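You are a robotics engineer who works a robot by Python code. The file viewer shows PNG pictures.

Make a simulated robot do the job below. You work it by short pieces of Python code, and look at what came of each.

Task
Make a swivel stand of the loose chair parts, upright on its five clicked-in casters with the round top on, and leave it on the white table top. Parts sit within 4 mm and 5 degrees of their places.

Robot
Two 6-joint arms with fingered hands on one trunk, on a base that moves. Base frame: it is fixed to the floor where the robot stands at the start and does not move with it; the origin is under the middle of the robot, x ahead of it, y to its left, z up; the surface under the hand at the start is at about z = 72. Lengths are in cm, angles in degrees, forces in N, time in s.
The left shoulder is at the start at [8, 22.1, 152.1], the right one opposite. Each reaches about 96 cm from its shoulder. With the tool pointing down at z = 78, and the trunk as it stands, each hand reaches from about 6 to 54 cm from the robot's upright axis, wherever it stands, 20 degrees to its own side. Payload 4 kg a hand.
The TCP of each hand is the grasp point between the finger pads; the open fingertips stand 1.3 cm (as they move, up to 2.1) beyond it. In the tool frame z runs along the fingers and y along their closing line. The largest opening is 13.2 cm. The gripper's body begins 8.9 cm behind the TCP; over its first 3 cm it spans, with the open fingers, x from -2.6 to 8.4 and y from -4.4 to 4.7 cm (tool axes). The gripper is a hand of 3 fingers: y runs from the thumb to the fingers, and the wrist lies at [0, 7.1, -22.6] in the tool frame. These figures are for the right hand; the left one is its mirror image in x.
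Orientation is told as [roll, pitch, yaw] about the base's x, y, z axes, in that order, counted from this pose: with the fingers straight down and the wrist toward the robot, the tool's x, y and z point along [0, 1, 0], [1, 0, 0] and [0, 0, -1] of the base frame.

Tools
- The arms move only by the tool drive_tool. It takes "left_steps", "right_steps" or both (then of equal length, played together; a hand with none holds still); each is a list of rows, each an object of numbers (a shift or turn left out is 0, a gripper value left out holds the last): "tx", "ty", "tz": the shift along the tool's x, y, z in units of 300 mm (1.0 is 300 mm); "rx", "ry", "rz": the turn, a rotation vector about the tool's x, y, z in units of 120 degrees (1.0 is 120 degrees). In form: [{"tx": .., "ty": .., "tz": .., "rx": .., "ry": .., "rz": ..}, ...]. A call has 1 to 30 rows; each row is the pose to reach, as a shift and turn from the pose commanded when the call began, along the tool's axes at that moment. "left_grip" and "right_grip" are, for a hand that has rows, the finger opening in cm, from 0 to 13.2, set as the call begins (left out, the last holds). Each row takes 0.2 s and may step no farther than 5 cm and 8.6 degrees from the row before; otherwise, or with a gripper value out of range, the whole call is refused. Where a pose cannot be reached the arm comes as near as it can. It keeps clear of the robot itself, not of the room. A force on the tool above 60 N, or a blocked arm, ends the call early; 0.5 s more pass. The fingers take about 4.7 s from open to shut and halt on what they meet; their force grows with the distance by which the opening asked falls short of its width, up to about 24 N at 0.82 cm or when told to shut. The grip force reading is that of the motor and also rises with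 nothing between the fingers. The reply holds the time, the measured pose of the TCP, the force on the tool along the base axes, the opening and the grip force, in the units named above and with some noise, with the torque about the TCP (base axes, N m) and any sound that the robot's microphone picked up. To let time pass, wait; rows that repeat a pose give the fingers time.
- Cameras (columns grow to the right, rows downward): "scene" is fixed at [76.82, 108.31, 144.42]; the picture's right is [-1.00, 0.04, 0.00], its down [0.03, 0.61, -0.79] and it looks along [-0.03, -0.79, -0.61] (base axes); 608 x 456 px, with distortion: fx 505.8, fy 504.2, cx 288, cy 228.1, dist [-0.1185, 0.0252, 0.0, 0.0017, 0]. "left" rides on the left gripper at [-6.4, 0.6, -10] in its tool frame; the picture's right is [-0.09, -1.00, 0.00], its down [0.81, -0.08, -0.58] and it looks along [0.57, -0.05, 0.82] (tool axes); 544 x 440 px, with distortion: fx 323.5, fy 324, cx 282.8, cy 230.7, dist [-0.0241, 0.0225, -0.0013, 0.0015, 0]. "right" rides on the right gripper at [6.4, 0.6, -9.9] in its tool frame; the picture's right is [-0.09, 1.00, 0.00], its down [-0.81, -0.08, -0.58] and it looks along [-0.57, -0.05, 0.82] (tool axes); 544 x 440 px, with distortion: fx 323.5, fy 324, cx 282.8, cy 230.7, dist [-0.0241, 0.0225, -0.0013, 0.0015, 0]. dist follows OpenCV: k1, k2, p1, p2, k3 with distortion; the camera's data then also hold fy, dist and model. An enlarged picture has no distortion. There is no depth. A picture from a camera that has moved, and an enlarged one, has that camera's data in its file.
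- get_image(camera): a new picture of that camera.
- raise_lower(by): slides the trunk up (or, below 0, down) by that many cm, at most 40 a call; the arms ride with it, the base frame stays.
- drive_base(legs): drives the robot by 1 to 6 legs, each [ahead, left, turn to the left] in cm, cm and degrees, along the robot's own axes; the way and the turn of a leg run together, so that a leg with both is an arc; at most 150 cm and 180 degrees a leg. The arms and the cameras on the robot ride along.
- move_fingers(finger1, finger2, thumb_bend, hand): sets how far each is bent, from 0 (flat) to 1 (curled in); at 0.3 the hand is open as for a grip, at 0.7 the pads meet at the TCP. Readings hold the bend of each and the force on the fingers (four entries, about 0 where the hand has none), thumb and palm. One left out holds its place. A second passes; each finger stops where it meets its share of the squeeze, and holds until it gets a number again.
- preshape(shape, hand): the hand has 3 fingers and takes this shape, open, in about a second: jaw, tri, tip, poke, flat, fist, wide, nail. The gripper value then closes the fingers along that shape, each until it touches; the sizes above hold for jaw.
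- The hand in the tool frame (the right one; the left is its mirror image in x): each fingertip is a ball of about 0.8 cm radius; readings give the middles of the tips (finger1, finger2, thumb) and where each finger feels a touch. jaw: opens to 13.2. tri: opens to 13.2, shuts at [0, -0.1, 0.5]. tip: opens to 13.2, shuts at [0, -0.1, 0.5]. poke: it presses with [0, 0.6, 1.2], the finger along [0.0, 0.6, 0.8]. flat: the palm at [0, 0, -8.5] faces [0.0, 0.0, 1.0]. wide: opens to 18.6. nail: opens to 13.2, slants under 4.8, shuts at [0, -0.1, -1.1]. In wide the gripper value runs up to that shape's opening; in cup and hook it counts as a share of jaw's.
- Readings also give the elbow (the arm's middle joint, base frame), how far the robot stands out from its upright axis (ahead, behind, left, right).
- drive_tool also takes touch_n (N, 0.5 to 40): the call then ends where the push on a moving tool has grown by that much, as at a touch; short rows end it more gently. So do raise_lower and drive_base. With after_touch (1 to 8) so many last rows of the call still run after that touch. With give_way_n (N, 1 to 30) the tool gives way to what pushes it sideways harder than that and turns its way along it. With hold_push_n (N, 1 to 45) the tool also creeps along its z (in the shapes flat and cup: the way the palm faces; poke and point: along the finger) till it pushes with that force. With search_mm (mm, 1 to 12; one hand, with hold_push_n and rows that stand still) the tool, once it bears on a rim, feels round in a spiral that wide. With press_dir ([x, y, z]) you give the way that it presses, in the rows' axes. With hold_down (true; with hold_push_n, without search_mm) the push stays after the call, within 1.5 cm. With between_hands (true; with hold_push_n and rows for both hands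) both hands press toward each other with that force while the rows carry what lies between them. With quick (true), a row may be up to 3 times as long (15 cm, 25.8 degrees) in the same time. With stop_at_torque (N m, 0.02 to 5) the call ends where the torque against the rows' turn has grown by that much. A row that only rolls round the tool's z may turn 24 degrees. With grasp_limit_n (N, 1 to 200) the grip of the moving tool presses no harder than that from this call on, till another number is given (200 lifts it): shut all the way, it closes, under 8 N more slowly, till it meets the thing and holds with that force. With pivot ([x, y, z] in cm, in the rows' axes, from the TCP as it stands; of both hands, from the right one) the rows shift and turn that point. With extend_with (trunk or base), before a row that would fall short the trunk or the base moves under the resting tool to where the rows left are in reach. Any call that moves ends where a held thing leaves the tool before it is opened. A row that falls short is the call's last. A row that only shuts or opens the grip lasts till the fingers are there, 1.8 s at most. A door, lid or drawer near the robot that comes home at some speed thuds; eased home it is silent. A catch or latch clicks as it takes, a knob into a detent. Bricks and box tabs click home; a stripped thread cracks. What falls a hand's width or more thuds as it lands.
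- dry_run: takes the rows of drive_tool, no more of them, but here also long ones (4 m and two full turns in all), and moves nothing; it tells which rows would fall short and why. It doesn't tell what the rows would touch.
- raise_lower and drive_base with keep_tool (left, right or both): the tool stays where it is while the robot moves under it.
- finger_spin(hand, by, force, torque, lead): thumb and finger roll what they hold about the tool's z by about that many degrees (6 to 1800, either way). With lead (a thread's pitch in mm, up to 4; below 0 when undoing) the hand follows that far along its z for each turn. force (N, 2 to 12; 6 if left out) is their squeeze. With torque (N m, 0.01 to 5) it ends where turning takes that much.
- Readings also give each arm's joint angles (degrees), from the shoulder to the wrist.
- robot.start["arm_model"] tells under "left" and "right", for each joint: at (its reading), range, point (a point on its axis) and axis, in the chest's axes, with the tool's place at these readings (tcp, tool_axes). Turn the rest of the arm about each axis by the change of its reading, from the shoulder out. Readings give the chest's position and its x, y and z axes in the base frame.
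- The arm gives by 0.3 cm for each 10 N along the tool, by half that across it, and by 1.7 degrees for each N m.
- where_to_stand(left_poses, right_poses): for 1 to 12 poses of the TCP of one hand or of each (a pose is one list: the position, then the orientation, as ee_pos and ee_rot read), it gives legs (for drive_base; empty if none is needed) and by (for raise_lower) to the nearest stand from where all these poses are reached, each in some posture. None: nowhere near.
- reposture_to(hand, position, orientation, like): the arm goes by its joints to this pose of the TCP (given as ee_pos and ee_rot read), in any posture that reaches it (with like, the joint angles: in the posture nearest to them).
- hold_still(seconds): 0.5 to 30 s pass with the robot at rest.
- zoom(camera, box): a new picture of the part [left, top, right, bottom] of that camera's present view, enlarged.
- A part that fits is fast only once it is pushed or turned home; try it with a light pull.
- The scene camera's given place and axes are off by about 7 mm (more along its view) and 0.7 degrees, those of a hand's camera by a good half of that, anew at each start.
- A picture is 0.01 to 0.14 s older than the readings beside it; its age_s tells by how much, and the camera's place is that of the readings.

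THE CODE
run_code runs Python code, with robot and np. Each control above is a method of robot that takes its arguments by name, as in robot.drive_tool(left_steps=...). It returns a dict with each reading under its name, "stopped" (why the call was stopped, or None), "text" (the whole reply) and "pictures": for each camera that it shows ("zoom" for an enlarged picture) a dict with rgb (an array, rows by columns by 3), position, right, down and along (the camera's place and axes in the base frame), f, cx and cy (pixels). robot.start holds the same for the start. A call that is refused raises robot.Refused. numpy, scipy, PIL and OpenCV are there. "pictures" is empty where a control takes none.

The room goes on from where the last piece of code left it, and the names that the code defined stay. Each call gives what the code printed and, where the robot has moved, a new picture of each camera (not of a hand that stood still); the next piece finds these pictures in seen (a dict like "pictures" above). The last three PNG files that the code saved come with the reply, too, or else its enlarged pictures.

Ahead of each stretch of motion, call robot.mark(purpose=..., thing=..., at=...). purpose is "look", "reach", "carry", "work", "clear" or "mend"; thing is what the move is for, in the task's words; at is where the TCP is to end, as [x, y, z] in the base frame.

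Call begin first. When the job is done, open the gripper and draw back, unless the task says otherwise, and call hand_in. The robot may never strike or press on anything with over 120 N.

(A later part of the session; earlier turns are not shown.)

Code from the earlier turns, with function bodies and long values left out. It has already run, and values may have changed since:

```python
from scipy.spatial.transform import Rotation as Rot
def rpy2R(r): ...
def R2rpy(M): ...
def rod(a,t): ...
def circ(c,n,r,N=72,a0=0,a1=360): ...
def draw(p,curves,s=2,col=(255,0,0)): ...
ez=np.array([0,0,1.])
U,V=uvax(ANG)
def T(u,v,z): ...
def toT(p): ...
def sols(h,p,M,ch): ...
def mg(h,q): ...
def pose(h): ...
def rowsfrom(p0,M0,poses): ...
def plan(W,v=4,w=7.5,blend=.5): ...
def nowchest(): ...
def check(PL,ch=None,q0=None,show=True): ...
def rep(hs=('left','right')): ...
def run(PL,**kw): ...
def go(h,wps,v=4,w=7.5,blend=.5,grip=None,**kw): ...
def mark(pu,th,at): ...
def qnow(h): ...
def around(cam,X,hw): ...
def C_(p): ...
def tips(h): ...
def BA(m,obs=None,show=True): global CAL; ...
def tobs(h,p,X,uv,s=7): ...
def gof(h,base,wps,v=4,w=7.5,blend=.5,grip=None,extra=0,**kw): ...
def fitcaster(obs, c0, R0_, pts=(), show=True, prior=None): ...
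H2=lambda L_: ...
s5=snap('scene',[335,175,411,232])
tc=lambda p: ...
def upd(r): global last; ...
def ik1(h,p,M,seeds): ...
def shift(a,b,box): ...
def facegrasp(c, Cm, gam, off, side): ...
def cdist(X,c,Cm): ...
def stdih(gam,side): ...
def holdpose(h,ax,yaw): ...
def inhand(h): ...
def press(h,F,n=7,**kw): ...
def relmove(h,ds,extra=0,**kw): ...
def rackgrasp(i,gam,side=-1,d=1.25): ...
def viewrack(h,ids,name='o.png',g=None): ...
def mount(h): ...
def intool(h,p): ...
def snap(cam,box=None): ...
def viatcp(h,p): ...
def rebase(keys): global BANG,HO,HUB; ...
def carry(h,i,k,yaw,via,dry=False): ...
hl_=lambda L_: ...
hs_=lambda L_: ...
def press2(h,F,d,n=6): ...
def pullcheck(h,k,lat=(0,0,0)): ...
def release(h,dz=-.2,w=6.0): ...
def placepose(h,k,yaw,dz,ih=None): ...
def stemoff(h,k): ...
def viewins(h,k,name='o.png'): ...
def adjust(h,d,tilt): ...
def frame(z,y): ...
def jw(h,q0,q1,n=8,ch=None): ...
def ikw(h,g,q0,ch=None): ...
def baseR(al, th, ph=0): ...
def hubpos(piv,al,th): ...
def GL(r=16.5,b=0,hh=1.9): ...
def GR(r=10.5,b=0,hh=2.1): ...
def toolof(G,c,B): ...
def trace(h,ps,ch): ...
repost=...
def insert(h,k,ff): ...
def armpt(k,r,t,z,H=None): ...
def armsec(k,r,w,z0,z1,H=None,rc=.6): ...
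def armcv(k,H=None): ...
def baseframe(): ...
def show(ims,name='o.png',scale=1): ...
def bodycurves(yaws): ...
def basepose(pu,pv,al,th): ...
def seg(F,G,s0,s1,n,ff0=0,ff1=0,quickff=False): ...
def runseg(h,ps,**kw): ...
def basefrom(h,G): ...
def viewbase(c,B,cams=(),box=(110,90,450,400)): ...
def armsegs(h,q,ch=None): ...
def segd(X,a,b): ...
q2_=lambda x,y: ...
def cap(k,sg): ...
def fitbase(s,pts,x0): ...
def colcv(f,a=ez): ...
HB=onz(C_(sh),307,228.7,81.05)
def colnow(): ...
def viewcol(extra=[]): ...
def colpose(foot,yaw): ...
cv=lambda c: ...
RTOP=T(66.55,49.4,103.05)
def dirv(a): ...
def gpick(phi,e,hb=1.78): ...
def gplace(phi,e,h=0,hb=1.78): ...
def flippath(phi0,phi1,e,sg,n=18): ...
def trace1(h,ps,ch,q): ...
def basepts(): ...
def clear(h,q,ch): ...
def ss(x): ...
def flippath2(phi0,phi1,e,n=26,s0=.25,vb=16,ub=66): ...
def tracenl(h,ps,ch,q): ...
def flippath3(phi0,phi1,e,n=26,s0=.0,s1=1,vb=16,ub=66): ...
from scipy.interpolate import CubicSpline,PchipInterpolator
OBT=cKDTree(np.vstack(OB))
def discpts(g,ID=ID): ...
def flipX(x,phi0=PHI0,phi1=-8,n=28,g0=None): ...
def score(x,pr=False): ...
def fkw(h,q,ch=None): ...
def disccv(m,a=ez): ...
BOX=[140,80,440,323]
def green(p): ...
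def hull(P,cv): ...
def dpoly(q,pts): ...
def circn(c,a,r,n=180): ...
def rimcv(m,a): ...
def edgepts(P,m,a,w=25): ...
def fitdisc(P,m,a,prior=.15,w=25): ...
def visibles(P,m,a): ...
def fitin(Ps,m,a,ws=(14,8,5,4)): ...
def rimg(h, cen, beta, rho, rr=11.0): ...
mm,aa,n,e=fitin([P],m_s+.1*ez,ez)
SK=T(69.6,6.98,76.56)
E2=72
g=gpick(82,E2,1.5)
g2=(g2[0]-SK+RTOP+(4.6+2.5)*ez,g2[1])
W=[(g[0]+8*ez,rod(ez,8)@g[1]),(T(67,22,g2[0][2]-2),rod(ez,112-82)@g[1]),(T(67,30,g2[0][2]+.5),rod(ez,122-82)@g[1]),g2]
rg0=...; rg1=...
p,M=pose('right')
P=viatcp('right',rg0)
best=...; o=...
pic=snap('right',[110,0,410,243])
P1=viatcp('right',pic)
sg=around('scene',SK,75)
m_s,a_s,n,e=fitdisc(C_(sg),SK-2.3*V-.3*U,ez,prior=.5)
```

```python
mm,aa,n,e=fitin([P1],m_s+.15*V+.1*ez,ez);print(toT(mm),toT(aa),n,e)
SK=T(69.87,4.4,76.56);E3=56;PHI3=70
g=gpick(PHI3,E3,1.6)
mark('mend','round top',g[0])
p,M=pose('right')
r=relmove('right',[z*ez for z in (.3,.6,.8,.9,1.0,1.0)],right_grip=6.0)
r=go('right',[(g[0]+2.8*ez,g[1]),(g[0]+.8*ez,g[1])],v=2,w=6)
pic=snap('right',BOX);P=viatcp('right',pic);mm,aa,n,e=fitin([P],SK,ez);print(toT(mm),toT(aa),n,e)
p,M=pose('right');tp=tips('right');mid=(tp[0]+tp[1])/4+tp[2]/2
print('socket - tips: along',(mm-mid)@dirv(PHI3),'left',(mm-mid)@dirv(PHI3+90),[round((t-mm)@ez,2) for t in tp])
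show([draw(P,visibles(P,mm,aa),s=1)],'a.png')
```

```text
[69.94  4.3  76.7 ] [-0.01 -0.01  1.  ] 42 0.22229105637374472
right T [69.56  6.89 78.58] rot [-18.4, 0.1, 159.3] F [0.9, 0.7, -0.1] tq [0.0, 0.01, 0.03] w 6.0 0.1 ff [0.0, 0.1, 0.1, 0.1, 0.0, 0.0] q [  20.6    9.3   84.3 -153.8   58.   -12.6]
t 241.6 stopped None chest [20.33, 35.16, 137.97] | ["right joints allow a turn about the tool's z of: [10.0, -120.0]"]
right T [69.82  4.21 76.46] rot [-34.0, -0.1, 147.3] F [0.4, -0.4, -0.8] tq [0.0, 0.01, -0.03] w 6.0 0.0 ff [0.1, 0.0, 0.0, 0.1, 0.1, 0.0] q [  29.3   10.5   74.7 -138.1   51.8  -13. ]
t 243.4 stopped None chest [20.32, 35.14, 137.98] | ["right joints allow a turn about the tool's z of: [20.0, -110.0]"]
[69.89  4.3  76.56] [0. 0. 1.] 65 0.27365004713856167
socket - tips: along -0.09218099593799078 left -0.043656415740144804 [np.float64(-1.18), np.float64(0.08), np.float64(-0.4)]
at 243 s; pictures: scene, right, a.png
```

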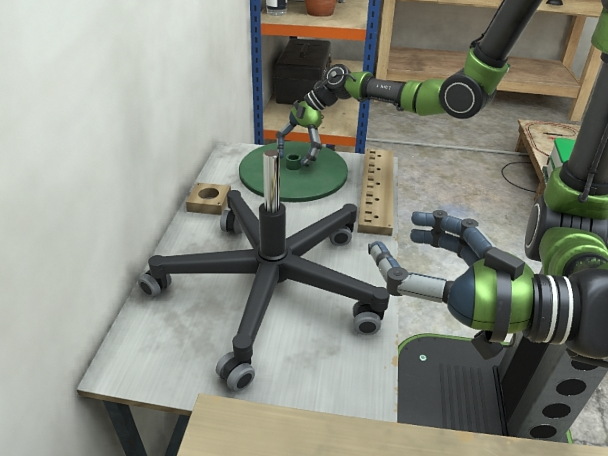

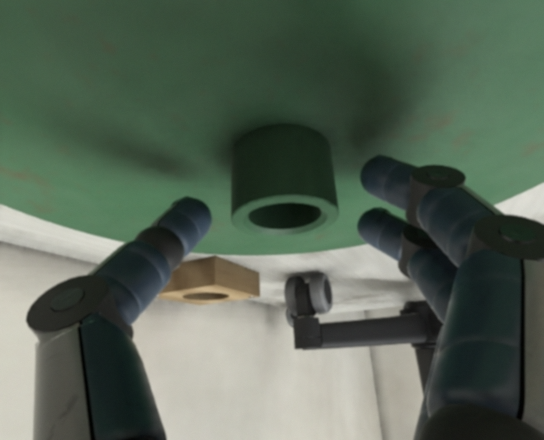

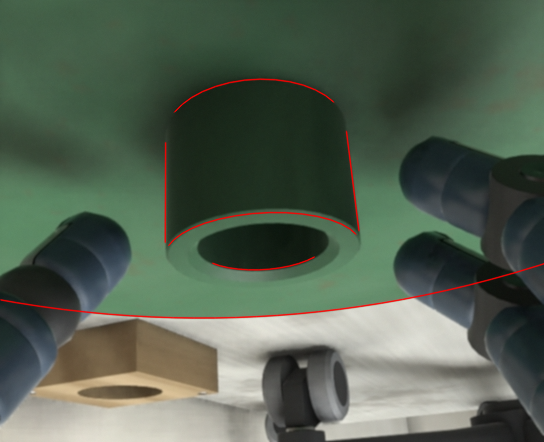

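```python
def ingrip(m,a,pr=True):
    pic=snap('right',BOX);P=viatcp('right',pic);mm,aa,n,e=fitin([P],m,a)
    p,M=pose('right');mid=p+M@[0,0,.42];d=np.cross(M[:,1],aa);d/=np.linalg.norm(d)
    if pr:print(toT(mm),'tilt u,v',np.degrees(toT(aa)[:2]).round(1),n,round(e,2),'off along',round((mm-mid)@d,2),'left',round((mm-mid)@M[:,1],2),'tips below mouth',[round(float((mm-t)@aa),2) for t in tips('right')])
    return P,mm,aa
r=relmove('right',[-z*ez for z in (.25,.5,.68,.8)],touch_n=1.5)
P,mm,aa=ingrip(mm,ez)
p,M=pose('right')
if abs((mm-p-M@[0,0,.42])@dirv(PHI3))<.13:
    r=relmove('right',[0*ez]*10,right_grip=0.0);print(r['right_fingertips'],r.get('right_touch'))
    P,mm,aa=ingrip(mm,ez)
show([draw(P,visibles(P,mm,aa),s=1)],'a.png')
```

```text
right T [69.87  4.19 75.72] rot [-34.0, -0.1, 147.3] F [0.0, 0.0, 0.6] tq [0.05, -0.03, 0.0] w 6.0 0.0 ff [0.4, 0.1, 0.0, 0.0, 0.0, 0.0] q [  29.2   10.9   73.  -137.4   50.8  -14.1]
t 244.6 stopped None chest [20.32, 35.14, 137.98] | ["right joints allow a turn about the tool's z of: [30.0, -100.0]"]
[69.9   4.26 76.55] tilt u,v [-0.   0.3] 63 0.32 off along -0.17 left -0.0 tips below mouth [1.91, 0.65, 1.14]
at 245 s; pictures: scene, right, a.png
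```

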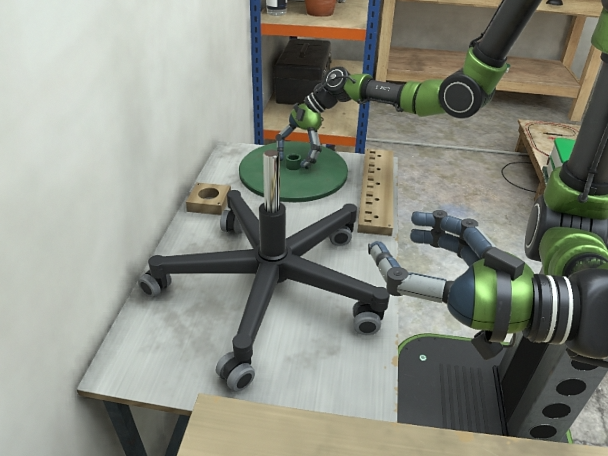

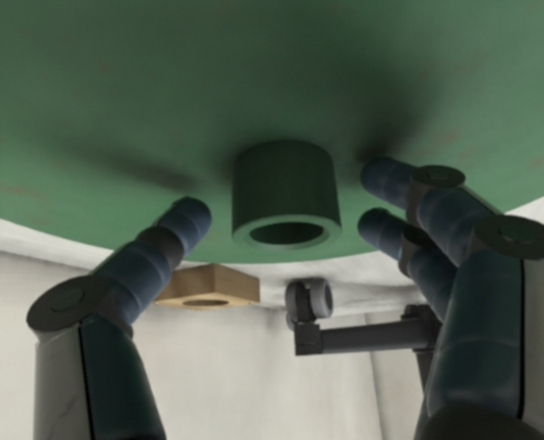

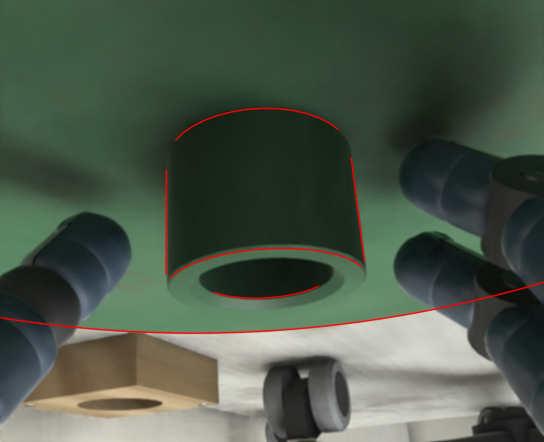

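```python
d=-0.2*dirv(PHI3)+0.03*ez
r=relmove('right',[d]*11,right_grip=0.0);print(r['right_fingertips'],r.get('right_touch'))
P,mm,aa=ingrip(mm,ez)
show([draw(P,visibles(P,mm,aa),s=1)],'a.png')
```

```text
right T [69.82  4.13 75.69] rot [-33.9, -0.3, 147.3] F [3.5, -0.5, 0.7] tq [0.03, 0.06, -0.01] w 3.51 24.3 ff [11.8, 9.5, 0.0, 0.0, 22.6, 0.1] q [  29.4   11.    72.8 -137.5   51.   -14.2]
t 246.8 stopped None chest [20.23, 35.04, 138.09] | ["right joints allow a turn about the tool's z of: [30.0, -100.0]"]
[[1.31, 2.4, 0.54], [-1.24, 2.47, 0.52], [0.01, -2.62, 0.29]] [[1.01, 2.12, 0.73], [-0.93, 1.91, 0.29], [0.02, -1.91, 0.39]]
[69.88  4.34 76.6 ] tilt u,v [0.2 0.3] 56 0.35 off along -0.02 left 0.03 tips below mouth [2.09, 0.64, 1.17]
at 247 s; pictures: scene, right, a.png
```

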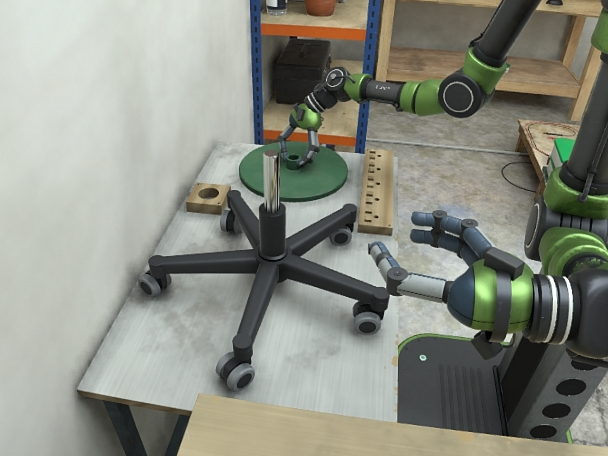

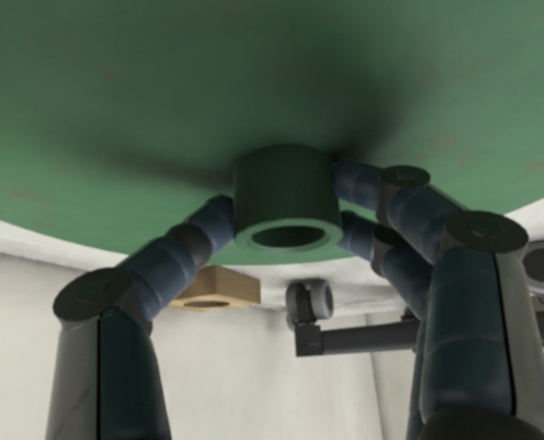

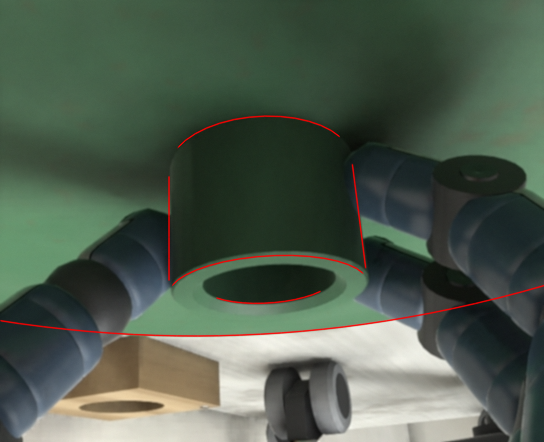

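```python
p0,M0=pose('right');IDm=(M0.T@(mm-p0),M0.T@aa)
mark('carry','round top',RTOP+3.7*ez)
r=relmove('right',[z*ez+v*V for z,v in ((.15,0),(.35,0),(.6,0),(.9,0),(1.3,.2),(1.7,.8),(2,1.7),(2.1,2.5),(2.1,3),(2.1,3))])
print(r['right_fingertips'],r.get('right_touch'))
def dnow():
    p,M=pose('right');return p+M@IDm[0],M@IDm[1]
def refit():
    global IDm
    m,a=dnow();p,M=pose('right');pic=snap('right',BOX);P=viatcp('right',pic);out=[]
    for t in (-5,-2.5,0,2.5):
        for dz in (0,-.2):
            R_=rod(M[:,1],t);o=fitin([P],p+R_@(m-p)+dz*a,R_@a,ws=(10,6,4));out.append(o)
    mm,aa,n,e=max(out,key=lambda o:o[2]/(o[3]+.5));IDm=(M.T@(mm-p),M.T@aa)
    mid=p+M@[0,0,.42];d=np.cross(M[:,1],aa)
    print(toT(mm),'tilt u,v',np.degrees(toT(aa)[:2]).round(1),n,round(e,2),'off along',round((mm-mid)@d,2),'left',round((mm-mid)@M[:,1],2),'tips below mouth',[round(float((mm-t)@aa),2) for t in tips('right')],'tool axis',IDm[1])
    return P,mm,aa
Pa=P;P,mm,aa=refit();sg=around('scene',mm,75)
show([Pa['rgb'],draw(P,visibles(P,mm,aa),s=1),draw(C_(sg),disccv(mm,aa),s=1)],'a.png')
```

```text
right T [69.83  7.   77.64] rot [-33.9, -0.3, 147.2] F [0.0, 0.0, -11.4] tq [-0.04, 0.01, -0.01] w 3.5 24.2 ff [10.9, 10.5, 0.0, 0.0, 21.1, 0.0] q [  26.     7.8   80.5 -141.5   52.1   -7.3]
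t 249.2 stopped None chest [20.47, 35.07, 138.07] | ["right joints allow a turn about the tool's z of: [20.0, -150.0]"]
[[1.16, 2.6, 0.5], [-1.24, 2.47, 0.52], [0.01, -2.62, 0.29]] [[0.88, 2.11, 0.59], [-0.91, 2.1, 0.26], [0.0, -1.85, 0.43]]
[69.77  7.15 78.44] tilt u,v [-2.7 -3.6] 55 0.27 off along -0.03 left 0.12 tips below mouth [1.73, 0.56, 1.12] tool axis [-0.49  0.03 -0.87]
at 249 s; pictures: scene, right, a.png
```

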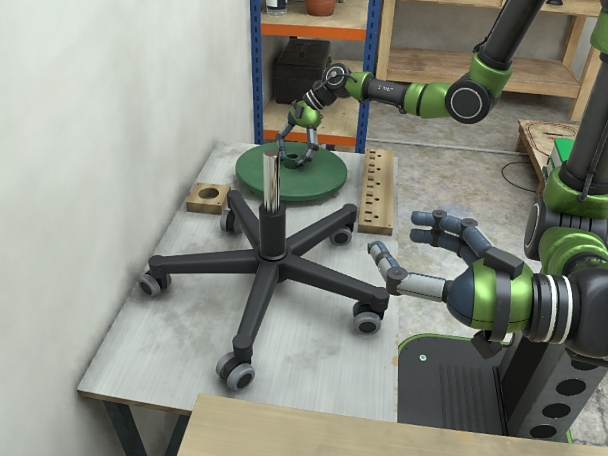

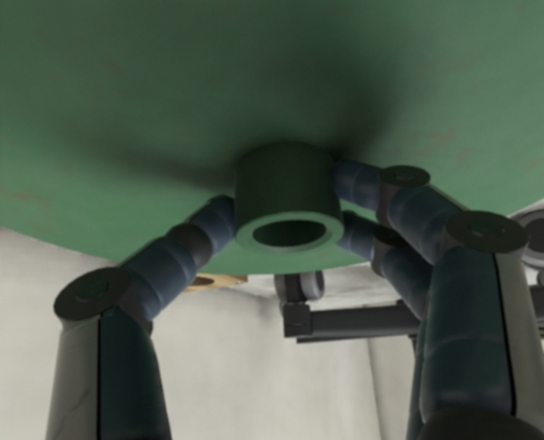

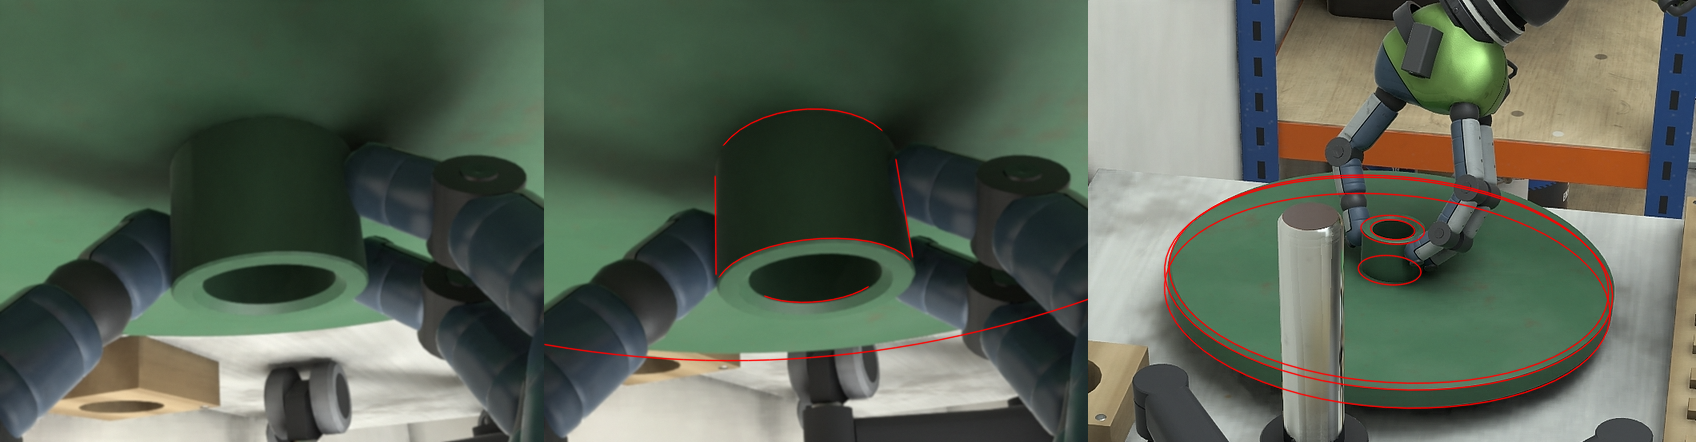

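```python
def visibles(P,m,a):
    o=P['position'];v=o-m;v-=a*(v@a);D=np.linalg.norm(v);v/=D;w=np.cross(a,v)
    arc=lambda h,r,t0,t1,n:np.array([m+h*a+r*(np.cos(t)*v+np.sin(t)*w) for t in np.radians(np.linspace(t0,t1,n))])
    th=np.arccos(2.1/D)
    side=lambda s:np.array([m+h*a+2.1*(np.cos(th)*v+s*np.sin(th)*w) for h in np.linspace(-2.8,-.3,10)])
    return [arc(-.1,2.1,-65,65,16),arc(-3,2.1,-55,55,14),arc(-.25,1.45,125,235,12),side(1),side(-1),arc(-3,14.7,130,200,70)]
P,mm,aa=refit()
p,M=pose('right');Rl=Rot.from_rotvec(np.cross(aa,ez)).as_matrix()
M1=rod(ez,58)@Rl@M;p1=RTOP+(4.6+1.6)*ez-M1@IDm[0]
K=np.array([p,p+8*ez+1*V,T(68.5,15,99),T(67.5,28,109.2),T(66.9,39,110.4),p1]);S=np.r_[0,np.cumsum(np.linalg.norm(np.diff(K,axis=0),axis=1))];cs=CubicSpline(S/S[-1],K,bc_type='natural')
n=30;k=(np.arange(n)+.5)/n;vel=np.sin(np.pi*k)**.9;sv=np.cumsum(vel)/vel.sum()
CP=[(cs(s),rod(ez,58*s)@Rot.from_rotvec(np.cross(aa,ez)*ss(2*s-1)).as_matrix()@M) for s in sv]
o=check({'right':CP});print([round(OBT.query(discpts(g,IDm))[0].min(),1) for g in CP],S[-1])
rows=rowsfrom(p,M,CP);d=robot.dry_run(right_steps=rows)['text'];print(d)
if 'every row is in reach' in d and min(mg('right',q) for q in o['right'])>5:
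    r=upd(robot.drive_tool(right_steps=rows));rep('right');print(r['right_fingertips'])
    Pa=P;P,mm,aa=refit();sg=around('scene',mm-4*ez,115)
    show([Pa['rgb'],draw(P,visibles(P,mm,aa),s=1),draw(C_(sg),disccv(mm,aa),s=1)],'a.png')
```

```text
[69.78  7.18 78.47] tilt u,v [-2.  -2.4] 107 0.38 off along -0.02 left 0.11 tips below mouth [1.79, 0.58, 1.14] tool axis [-0.51  0.02 -0.86]
right 30 rows err 0.02 margin 14 maxstep 4.0 end [ -22.   33.   97. -147.   94.   10.]
[np.float64(2.3), np.float64(2.3), np.float64(2.7), np.float64(3.5), np.float64(4.8), np.float64(6.3), np.float64(7.9), np.float64(8.2), np.float64(9.0), np.float64(10.4), np.float64(12.1), np.float64(14.0), np.float64(16.1), np.float64(14.7), np.float64(12.4), np.float64(10.0), np.float64(7.6), np.float64(5.6), np.float64(4.3), np.float64(4.2), np.float64(4.2), np.float64(3.8), np.float64(3.5), np.float64(3.5), np.float64(4.3), np.float64(5.3), np.float64(6.3), np.float64(7.1), np.float64(7.6), np.float64(7.8)] 61.32984473216463
every row is in reach
right fingertips at the last pose, as now bent (base frame): [[73.4, 32.0, 107.5], [72.6, 34.0, 108.7], [77.6, 35.1, 108.2]]
right T [ 66.17  49.36 108.43] rot [-30.7, -1.3, -154.9] F [-0.4, 0.5, -10.3] tq [-0.05, -0.02, -0.02] w 3.41 23.9 ff [11.3, 9.9, 0.1, 0.0, 20.7, 0.1] q [ -22.4   32.3   99.  -147.1   93.8   10. ]
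t 256.2 stopped None chest [20.57, 35.25, 138.08] | ["right joints allow a turn about the tool's z of: [20.0, -80.0]"]
[[1.15, 2.51, 0.53], [-1.22, 2.44, 0.5], [0.05, -2.45, 0.41]]
[ 66.    49.53 109.18] tilt u,v [ 1.1 -1.1] 105 0.24 off along 0.06 left 0.05 tips below mouth [1.72, 0.54, 1.18] tool axis [-0.49  0.02 -0.87]
at 256 s; pictures: scene, right, a.png
```

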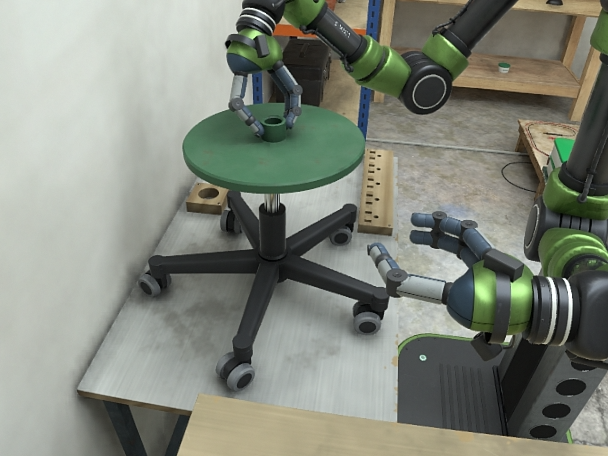

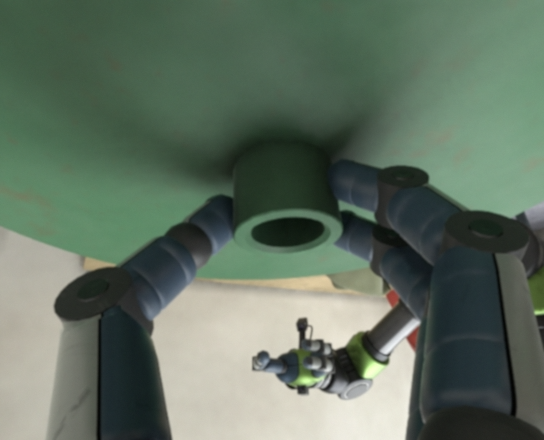

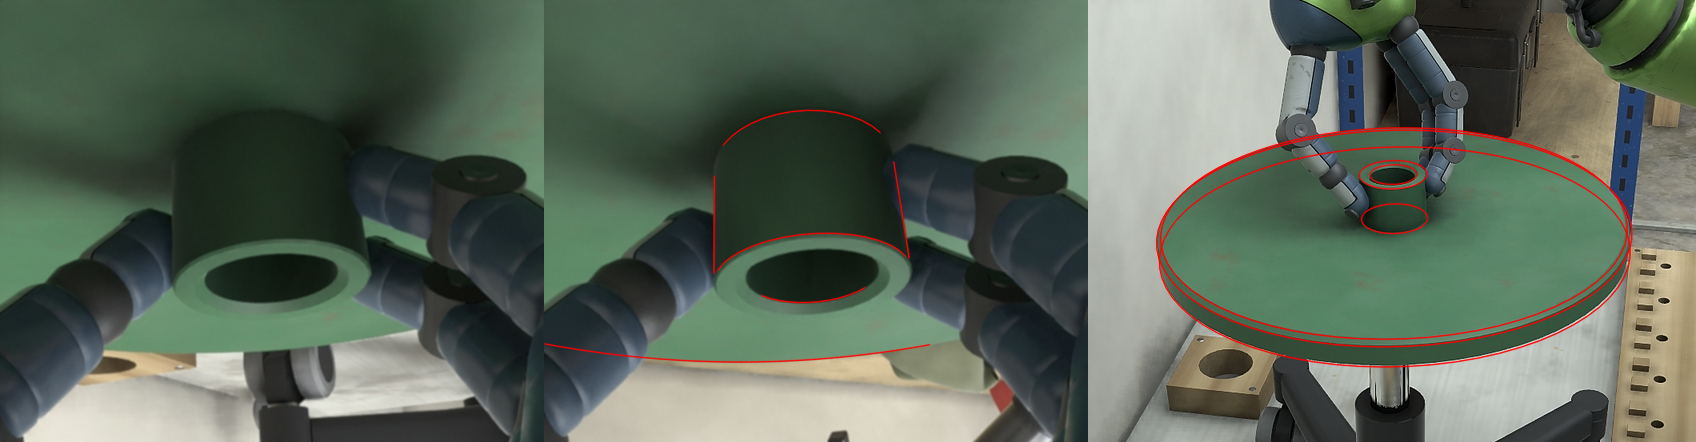

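```python
m_s,a_s,n,e=fitdisc(C_(sg),mm,aa,w=8);print(toT(m_s),np.degrees(toT(a_s)[:2]),n,e)
p,M=pose('right');M1=Rot.from_rotvec(np.cross(aa,ez)).as_matrix()@M;p1=RTOP+4.6*ez-M1@IDm[0]-.05*U
lat=-.13*U-.1*V
r=run({'right':[(p+(p1-p)*[k,k,j],Rot.from_rotvec(k*np.cross(aa,ez)).as_matrix()@M) for k,j in ((.3,.12),(.7,.35),(1,.6),(1,.82))]+[(p1+k*(lat-.52*ez),M1) for k in (0,.4,.75,1,1)]})
print(r['right_fingertips']);P,mm,aa=refit();sg=around('scene',mm-4*ez,115)
m_s,a_s,n,e=fitdisc(C_(sg),mm,aa,w=8);print(toT(m_s),np.degrees(toT(a_s)[:2]),n,e)
# the left hand's way to the rim
ch=nowchest();CEN0=mm-3.8*aa
gl=rimg('left',CEN0,14,0,10.5);Mpre=rod(ez,22)@gl[1];prel=(gl[0]-9*Mpre[:,2],Mpre)
ql=[s for s in sols('left',*prel,ch) if s[4]>0][0];print(toT(prel[0]),ql.round(),[s.round() for s in sols('left',*gl,ch)])
for g in jw('left',qnow('left'),ql,10):print(toT(g[0]).round(),toT(g[1][:,2]).round(1))
```

```text
[ 66.06  49.51 109.1 ] [ 1.17 -0.92] 122 0.3400282705002357
right T [ 66.64  49.17 106.43] rot [-29.2, -1.2, -154.6] F [-0.1, -0.3, -11.0] tq [0.0, -0.04, 0.01] w 3.44 24.3 ff [10.8, 10.4, 0.0, 0.0, 20.8, 0.0] q [ -22.4   31.2   97.7 -148.1   91.8    7.5]
t 258.2 stopped None chest [20.57, 35.25, 138.08] | ["right joints allow a turn about the tool's z of: [20.0, -80.0]"]
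[[1.15, 2.51, 0.53], [-1.22, 2.44, 0.5], [0.05, -2.45, 0.41]]
[ 66.45  49.35 107.17] tilt u,v [ 0.3 -0.2] 106 0.25 off along 0.06 left 0.05 tips below mouth [1.71, 0.54, 1.17] tool axis [-0.48  0.02 -0.88]
[ 66.47  49.2  107.07] [ 0.34 -0.04] 125 0.2838745648993479
[ 58.49  67.27 103.37] [ 45.  -4.  95. -50.  96. -84.] [array([  29.,    9.,   80.,  131., -103.,   98.]), array([ 29.,   9.,  80., -49., 103., -82.])]
[ 46.  80. 111.] [ 0.7 -0.7 -0.1]
[ 50.  88. 109.] [ 0.9 -0.4 -0.1]
[ 52.  96. 108.] [ 1.  -0.1 -0.1]
[ 53. 102. 107.] [ 1.   0.1 -0.1]
[ 52. 106. 108.] [ 0.9  0.3 -0. ]
[ 53. 106. 111.] [0.9 0.4 0.1]
[ 55. 103. 114.] [0.9 0.3 0.3]
[ 58.  96. 115.] [0.9 0.1 0.4]
[ 60.  87. 114.] [ 0.9 -0.2  0.4]
[ 61.  77. 110.] [ 0.8 -0.5  0.2]
[ 58.  67. 103.] [ 0.6 -0.8  0. ]
at 258 s; pictures: scene, right, 463_zoom.png, 465_zoom.png
```

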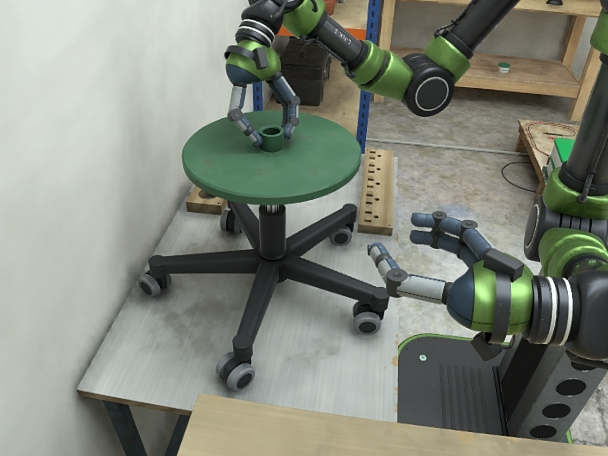

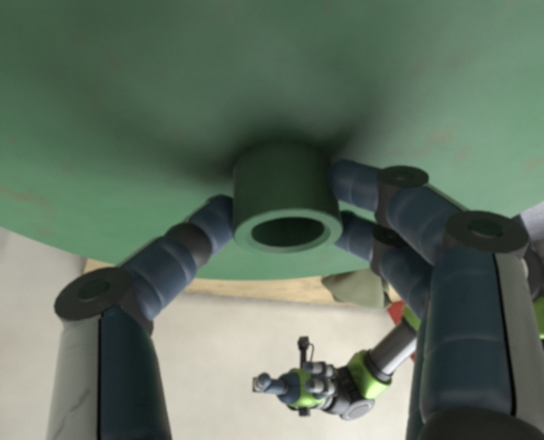

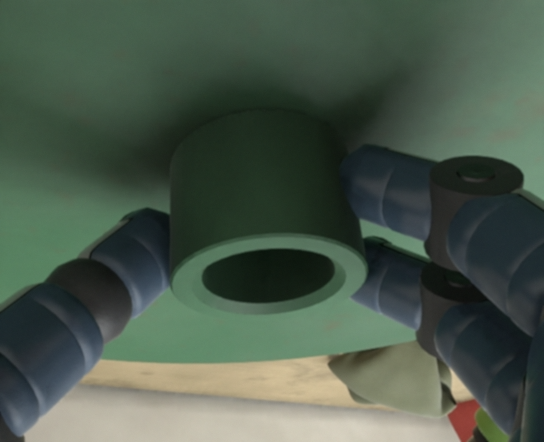

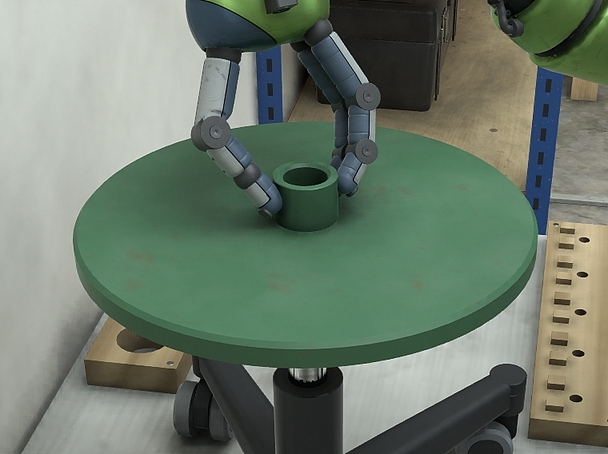

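```python
lf=snap('left');print(toT(lf['position']))
lz=around('left',RTOP,70)
show([draw(C_(lf),disccv(mm,aa),s=1),draw(C_(lz),disccv(mm,aa)+[circ(RTOP,ez,1.4),circ(RTOP-11.5*ez,ez,2.5)],s=1),lz['rgb']],'a.png')
print(r['right_mean force'])
s5=around('scene',HB+7*ez,70);show([draw(C_(s5),[circ(RTOP-11.5*ez,ez,2.5),circ(HB,ez,3.5)],s=1),rg1['rgb']],'b.png')
```

```text
[ 38.06  86.96 106.37]
Traceback (most recent call last):
  File "code138", line 5, in <module>
    print(r['right_mean force'])
          ~^^^^^^^^^^^^^^^^^^^^
KeyError: 'right_mean force'
at 258 s; pictures: a.png
```

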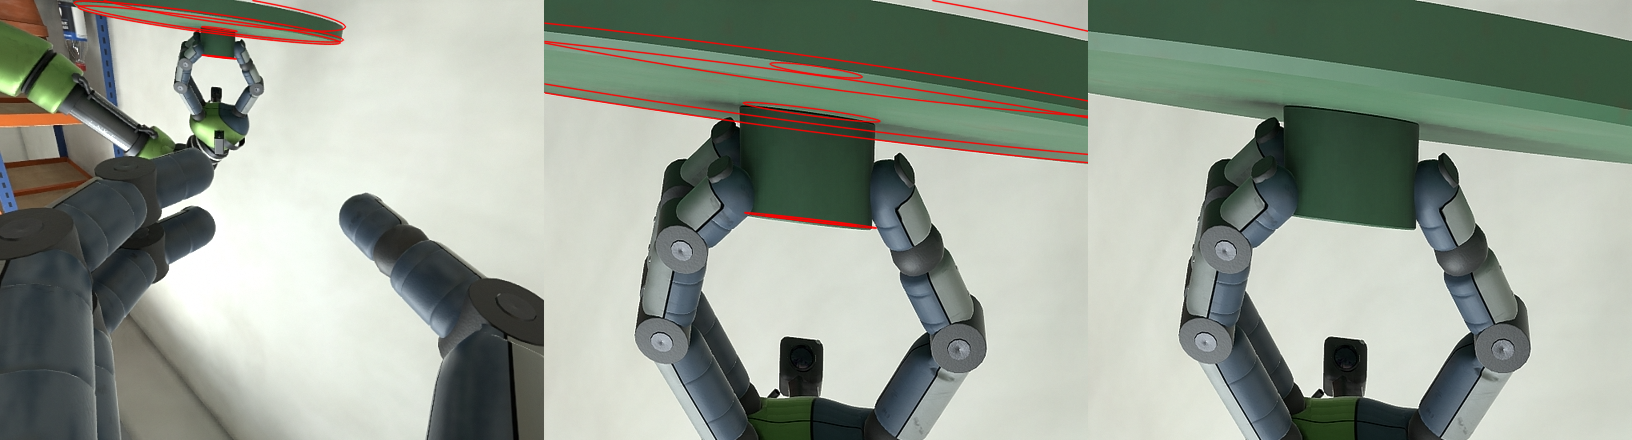

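```python
def disccv(m,a=ez):return [circ(m+h*a,a,r) for h,r in ((0,2.1),(0,1.45),(-3.0,2.1),(-3.0,14.8),(-3.2,15),(-4.2,15))]
def rimcv(m,a):return [circn(m+h*a,a,r) for h,r in ((-3.0,14.8),(-3.2,15),(-4.0,15),(-4.2,14.8))]
d=-.55*ez-.05*U
r=relmove('right',[d*k for k in (.3,.65,1,1,1)])
P,mm,aa=refit();sg=around('scene',mm-4*ez,115)
m_s,a_s,n,e=fitdisc(C_(sg),mm,aa,w=8);print(toT(m_s),np.degrees(toT(a_s)[:2]),n,e)
show([draw(C_(sg),disccv(mm,aa),s=1)],'a.png')
```

```text
right T [ 66.54  49.12 105.84] rot [-29.2, -1.2, -154.6] F [-0.4, 0.3, -10.1] tq [-0.01, 0.0, 0.01] w 3.44 23.7 ff [10.5, 11.0, 0.0, 0.0, 21.4, 0.1] q [ -22.5   30.7   97.5 -148.1   91.3    7.2]
t 259.4 stopped None chest [20.57, 35.25, 138.08] | ["right joints allow a turn about the tool's z of: [20.0, -90.0]"]
[ 66.39  49.28 106.6 ] tilt u,v [ 1.  -0.5] 108 0.23 off along 0.04 left 0.03 tips below mouth [1.59, 0.5, 1.17] tool axis [-0.47  0.01 -0.88]
[ 66.45  49.28 106.37] [0.89 0.35] 87 0.31121749904104995
at 259 s; pictures: scene, right, a.png
```

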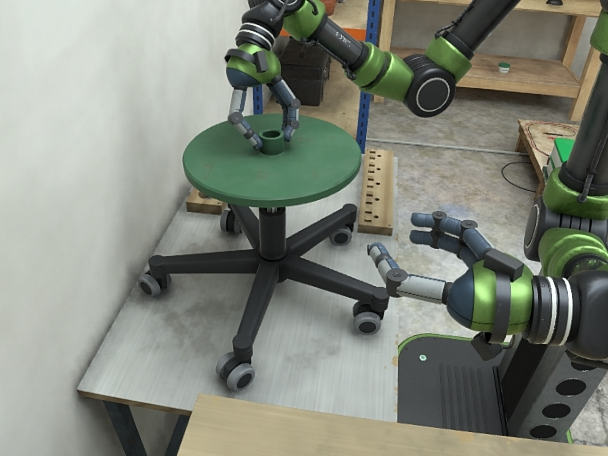

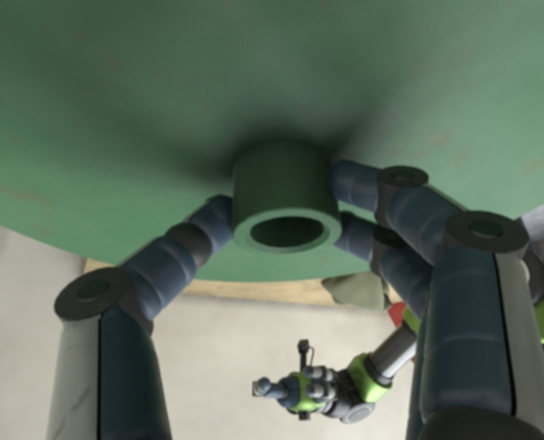

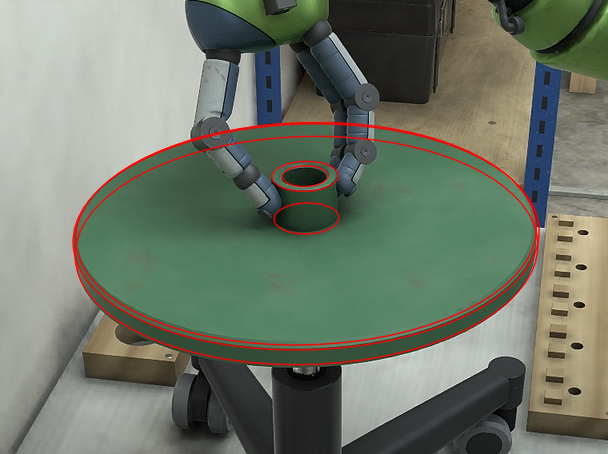

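```python
rz=snap('right',[244,197,544,440]);Pz=viatcp('right',rz)
CEN0=mm-3.6*aa
gl=rimg('left',CEN0,14,0,10.5);Mpre=rod(ez,22)@gl[1];prel=(gl[0]-12*Mpre[:,2]-3*ez,Mpre)
ql=[s for s in sols('left',*prel,ch) if s[4]>0][0];print(toT(prel[0]),ql.round())
path=np.array([g[0] for g in jw('left',qnow('left'),ql,20)]);print([toT(x).round().tolist() for x in path[::2]])
grid=[np.array([T(u,v,80) for v in np.linspace(81.4,140,10)]) for u in (20,40,60)]+[np.array([T(u,v,80) for u in np.linspace(10,70,10)]) for v in (81.4,110,140)]
show([draw(Pz,[path]+grid,s=2)],'a.png')
```

```text
[ 56.62  69.65 100.  ] [ 50.  -3.  87. -50. 104. -86.]
[[46.0, 80.0, 111.0], [50.0, 89.0, 109.0], [52.0, 97.0, 107.0], [51.0, 104.0, 106.0], [51.0, 108.0, 107.0], [51.0, 108.0, 109.0], [53.0, 105.0, 112.0], [56.0, 99.0, 113.0], [59.0, 90.0, 112.0], [60.0, 79.0, 107.0], [57.0, 70.0, 100.0]]
at 259 s; pictures: a.png
```

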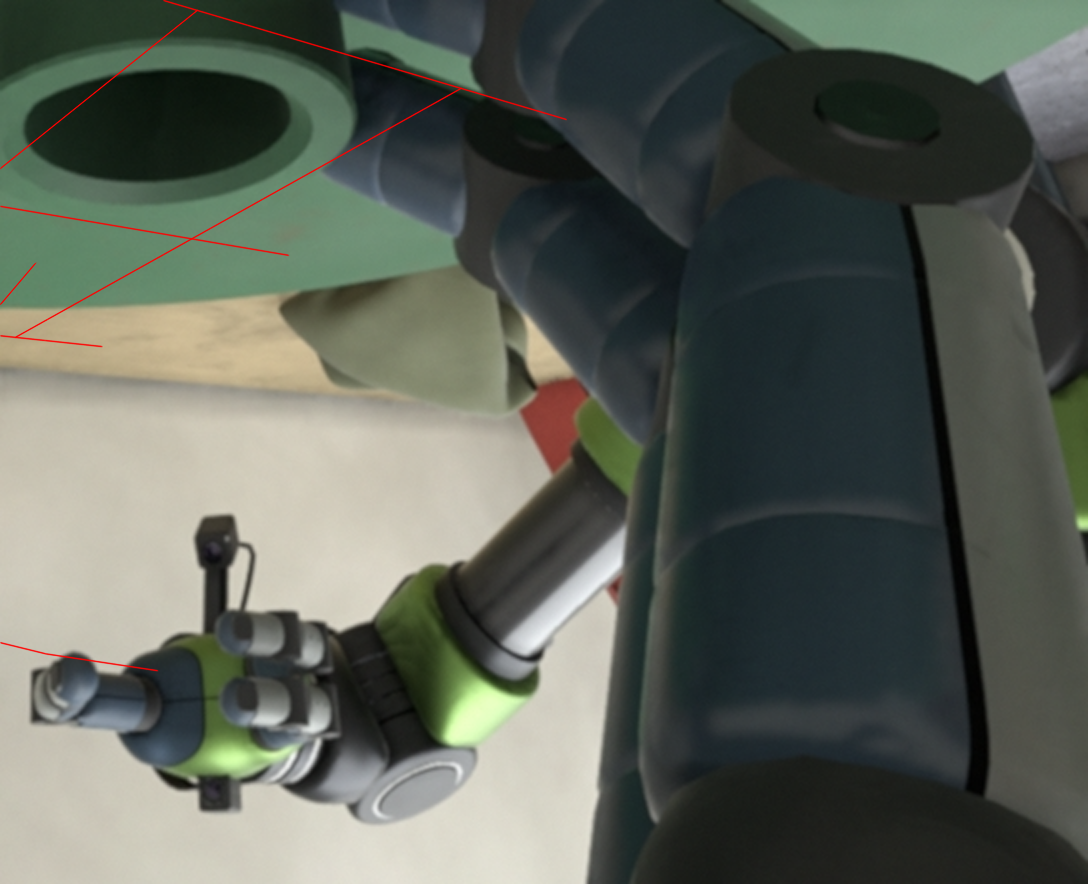

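```python
mark('reach','round top',gl[0])
try:
    r=repost('left',prel,ql)
except robot.Refused as e:
    print('refused',e)
    qm=np.array([58,-8,103,-35,40,-98.]);gm=fkw('left',qm);print(toT(gm[0]))
    r=repost('left',gm,qm)
    PL=plan({'left':[prel]});o=check(PL)
    if min(mg('left',q) for q in o['left'])>3:r=run(PL,left_grip=5.0)
rep('right')
P,mm,aa=refit()
lf=snap('left');lz=around('left',RTOP,70)
show([draw(C_(lf),disccv(mm,aa),s=1),draw(C_(lz),disccv(mm,aa)+[circ(RTOP,ez,1.4),circ(mm-4.2*aa,ez,1.4)],s=1),lz['rgb']],'a.png')
```

```text
code141:4: UserWarning: Gimbal lock detected. Setting third angle to zero since it is not possible to uniquely determine all angles.
  r=repost('left',prel,ql)
refused it found no way there; nothing moved
[ 59.36  95.3  106.22]
Traceback (most recent call last):
  File "code141", line 8, in <module>
    r=repost('left',gm,qm)
  File "code70", line 10, in repost
    r=upd(robot.reposture_to(hand=h,position=[float(x) for x in g[0]],orientation=[float(x) for x in R2rpy(g[1])],like=[float(x) for x in np.insert(q,2,0)]));rep(h);return r
          ~~~~~~~~~~~~~~~~~~^^^^^^^^^^^^^^^^^^^^^^^^^^^^^^^^^^^^^^^^^^^^^^^^^^^^^^^^^^^^^^^^^^^^^^^^^^^^^^^^^^^^^^^^^^^^^^^^^^^^^^^^^^^^^^^^^^^^^^^^^^^^^^^^
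Refused: it found no way there; nothing moved
at 259 s; pictures: scene
```

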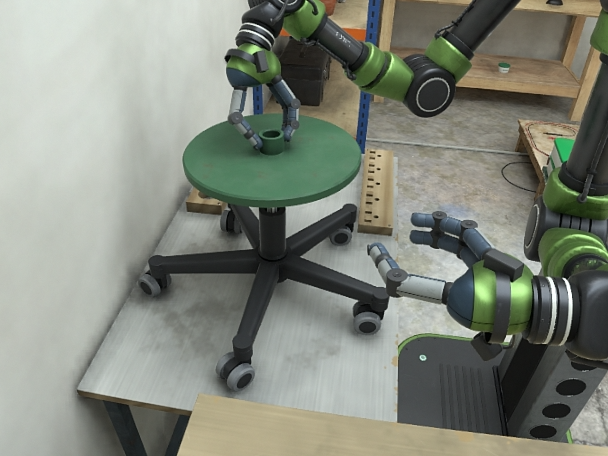

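```python
import warnings;warnings.simplefilter('ignore')
print(R2rpy(prel[1]),np.abs(rpy2R(R2rpy(prel[1]))-prel[1]).max())
q0=qnow('left')
for g in jw('left',q0,qm,6):print(toT(g[0]).round())
for qa in ([58,-10,108,45,-16,-170],[56,-10,106,20,-16,-150],[56,-10,106,0,-14,-130]):
    qa=np.array(qa,float);A=jw('left',q0,qa,6);B=jw('left',qa,ql,6)
    print([toT(g[0]).round().tolist() for g in A]);print('   ',[toT(g[0]).round().tolist() for g in B])
```

```text
[-113.5   90.     0. ] 1.6653345369377348e-16
[ 46.  80. 111.]
[ 50.  90. 107.]
[ 51.  99. 104.]
[ 50. 105. 103.]
[ 51. 107. 105.]
[ 54. 104. 107.]
[ 59.  95. 106.]
[[46.0, 80.0, 111.0], [50.0, 84.0, 109.0], [52.0, 88.0, 106.0], [54.0, 91.0, 103.0], [56.0, 94.0, 100.0], [57.0, 96.0, 97.0], [57.0, 98.0, 94.0]]
    [[57.0, 98.0, 94.0], [56.0, 103.0, 98.0], [56.0, 104.0, 103.0], [58.0, 99.0, 108.0], [60.0, 90.0, 110.0], [60.0, 79.0, 107.0], [57.0, 70.0, 100.0]]
[[46.0, 80.0, 111.0], [50.0, 85.0, 108.0], [52.0, 89.0, 104.0], [54.0, 92.0, 99.0], [55.0, 95.0, 96.0], [56.0, 97.0, 93.0], [57.0, 99.0, 91.0]]
    [[57.0, 99.0, 91.0], [57.0, 102.0, 96.0], [59.0, 101.0, 102.0], [61.0, 96.0, 106.0], [62.0, 88.0, 107.0], [61.0, 78.0, 105.0], [57.0, 70.0, 100.0]]
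[[46.0, 80.0, 111.0], [50.0, 85.0, 107.0], [52.0, 90.0, 102.0], [53.0, 94.0, 98.0], [54.0, 98.0, 94.0], [54.0, 100.0, 92.0], [55.0, 100.0, 91.0]]
    [[55.0, 100.0, 91.0], [58.0, 102.0, 96.0], [60.0, 99.0, 101.0], [62.0, 93.0, 105.0], [63.0, 85.0, 106.0], [61.0, 77.0, 104.0], [57.0, 70.0, 100.0]]
at 259 s; pictures: none, as the robot has not moved
```

```python
qa=np.array([54,-7,121,15,-16,-138.]);A=jw('left',q0,qa,8);B=jw('left',qa,ql,8)
print([toT(g[0]).round().tolist() for g in A]);print('   ',[toT(g[0]).round().tolist() for g in B])
PL=plan({'left':A[1:]});o=check(PL)
if min(g[0][2] for g in A)>98:
    r=run(PL,left_grip=5.0)
    r=repost('left',prel,ql)
    rep('right')
    P,mm,aa=refit()
    lf=snap('left');lz=around('left',RTOP,70)
    show([draw(C_(lf),disccv(mm,aa),s=1),draw(C_(lz),disccv(mm,aa)+[circ(RTOP,ez,1.4),circ(mm-4.2*aa,ez,1.4)],s=1),lz['rgb']],'a.png')
```

```text
[[46.0, 80.0, 111.0], [49.0, 83.0, 110.0], [51.0, 87.0, 108.0], [53.0, 90.0, 107.0], [55.0, 93.0, 106.0], [56.0, 95.0, 106.0], [57.0, 97.0, 106.0], [58.0, 98.0, 107.0], [59.0, 99.0, 109.0]]
    [[59.0, 99.0, 109.0], [59.0, 101.0, 111.0], [60.0, 100.0, 113.0], [60.0, 98.0, 114.0], [61.0, 94.0, 114.0], [62.0, 88.0, 113.0], [62.0, 82.0, 110.0], [60.0, 75.0, 105.0], [57.0, 70.0, 100.0]]
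left 12 rows err 0.0 margin 19 maxstep 7.0 end [  54.   -7.  121.   15.  -16. -138.]
left T [ 59.35  98.82 108.52] rot [73.2, 31.3, -95.2] F [0.5, -0.5, 0.4] tq [-0.01, 0.01, 0.0] w 4.92 0.2 ff [0.0, 0.1, 0.1, 0.0, 0.1, 0.0] q [  54.2   -7.3  120.8   16.9  -15.6 -139.8]
t 263.2 stopped None chest [20.6, 35.25, 138.08] | ["left joints allow a turn about the tool's z of: [0.0, -330.0]"]
Traceback (most recent call last):
  File "code143", line 7, in <module>
    r=repost('left',prel,ql)
  File "code70", line 10, in repost
    r=upd(robot.reposture_to(hand=h,position=[float(x) for x in g[0]],orientation=[float(x) for x in R2rpy(g[1])],like=[float(x) for x in np.insert(q,2,0)]));rep(h);return r
          ~~~~~~~~~~~~~~~~~~^^^^^^^^^^^^^^^^^^^^^^^^^^^^^^^^^^^^^^^^^^^^^^^^^^^^^^^^^^^^^^^^^^^^^^^^^^^^^^^^^^^^^^^^^^^^^^^^^^^^^^^^^^^^^^^^^^^^^^^^^^^^^^^^
Refused: it found no way there; nothing moved
at 263 s; pictures: scene, left
```

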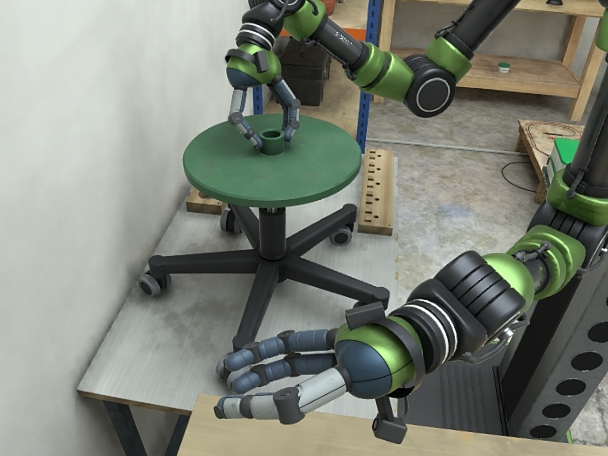

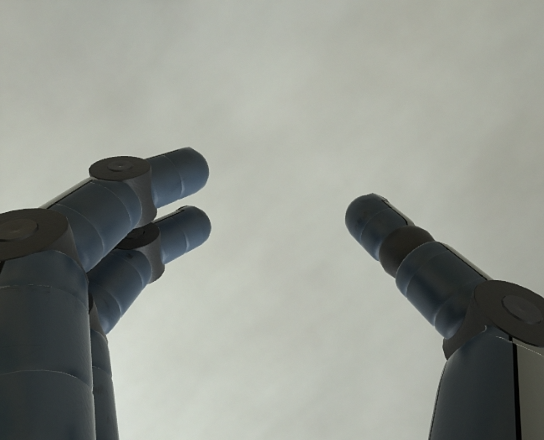

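```python
q0=qnow('left');ok=False
for s in (.85,.7,.5,.35,.25):
    qm=q0+s*(ql-q0);gm=fkw('left',qm)
    try:
        r=repost('left',gm,qm);ok=True;print('went',s,toT(gm[0]),qm.round());break
    except robot.Refused as e:print(s,'refused',e)
```

```text
0.85 refused it found no way there; nothing moved
0.7 refused it found no way there; nothing moved
0.5 refused it found no way there; nothing moved
0.35 refused it found no way there; nothing moved
left T [ 59.34 100.48 112.38] rot [95.0, 45.5, -77.1] F [-0.3, 0.0, -0.3] tq [0.0, 0.01, 0.02] w 4.92 0.1 ff [0.0, 0.0, 0.0, 0.1, 0.1, 0.0] q [  53.2   -6.3  112.1    0.6   14.8 -126.5]
t 264.7 stopped None chest [20.6, 35.25, 138.08] | []
went 0.25 [ 59.33 100.5  112.34] [  53.   -6.  112.    0.   14. -126.]
at 265 s; pictures: scene, left
```

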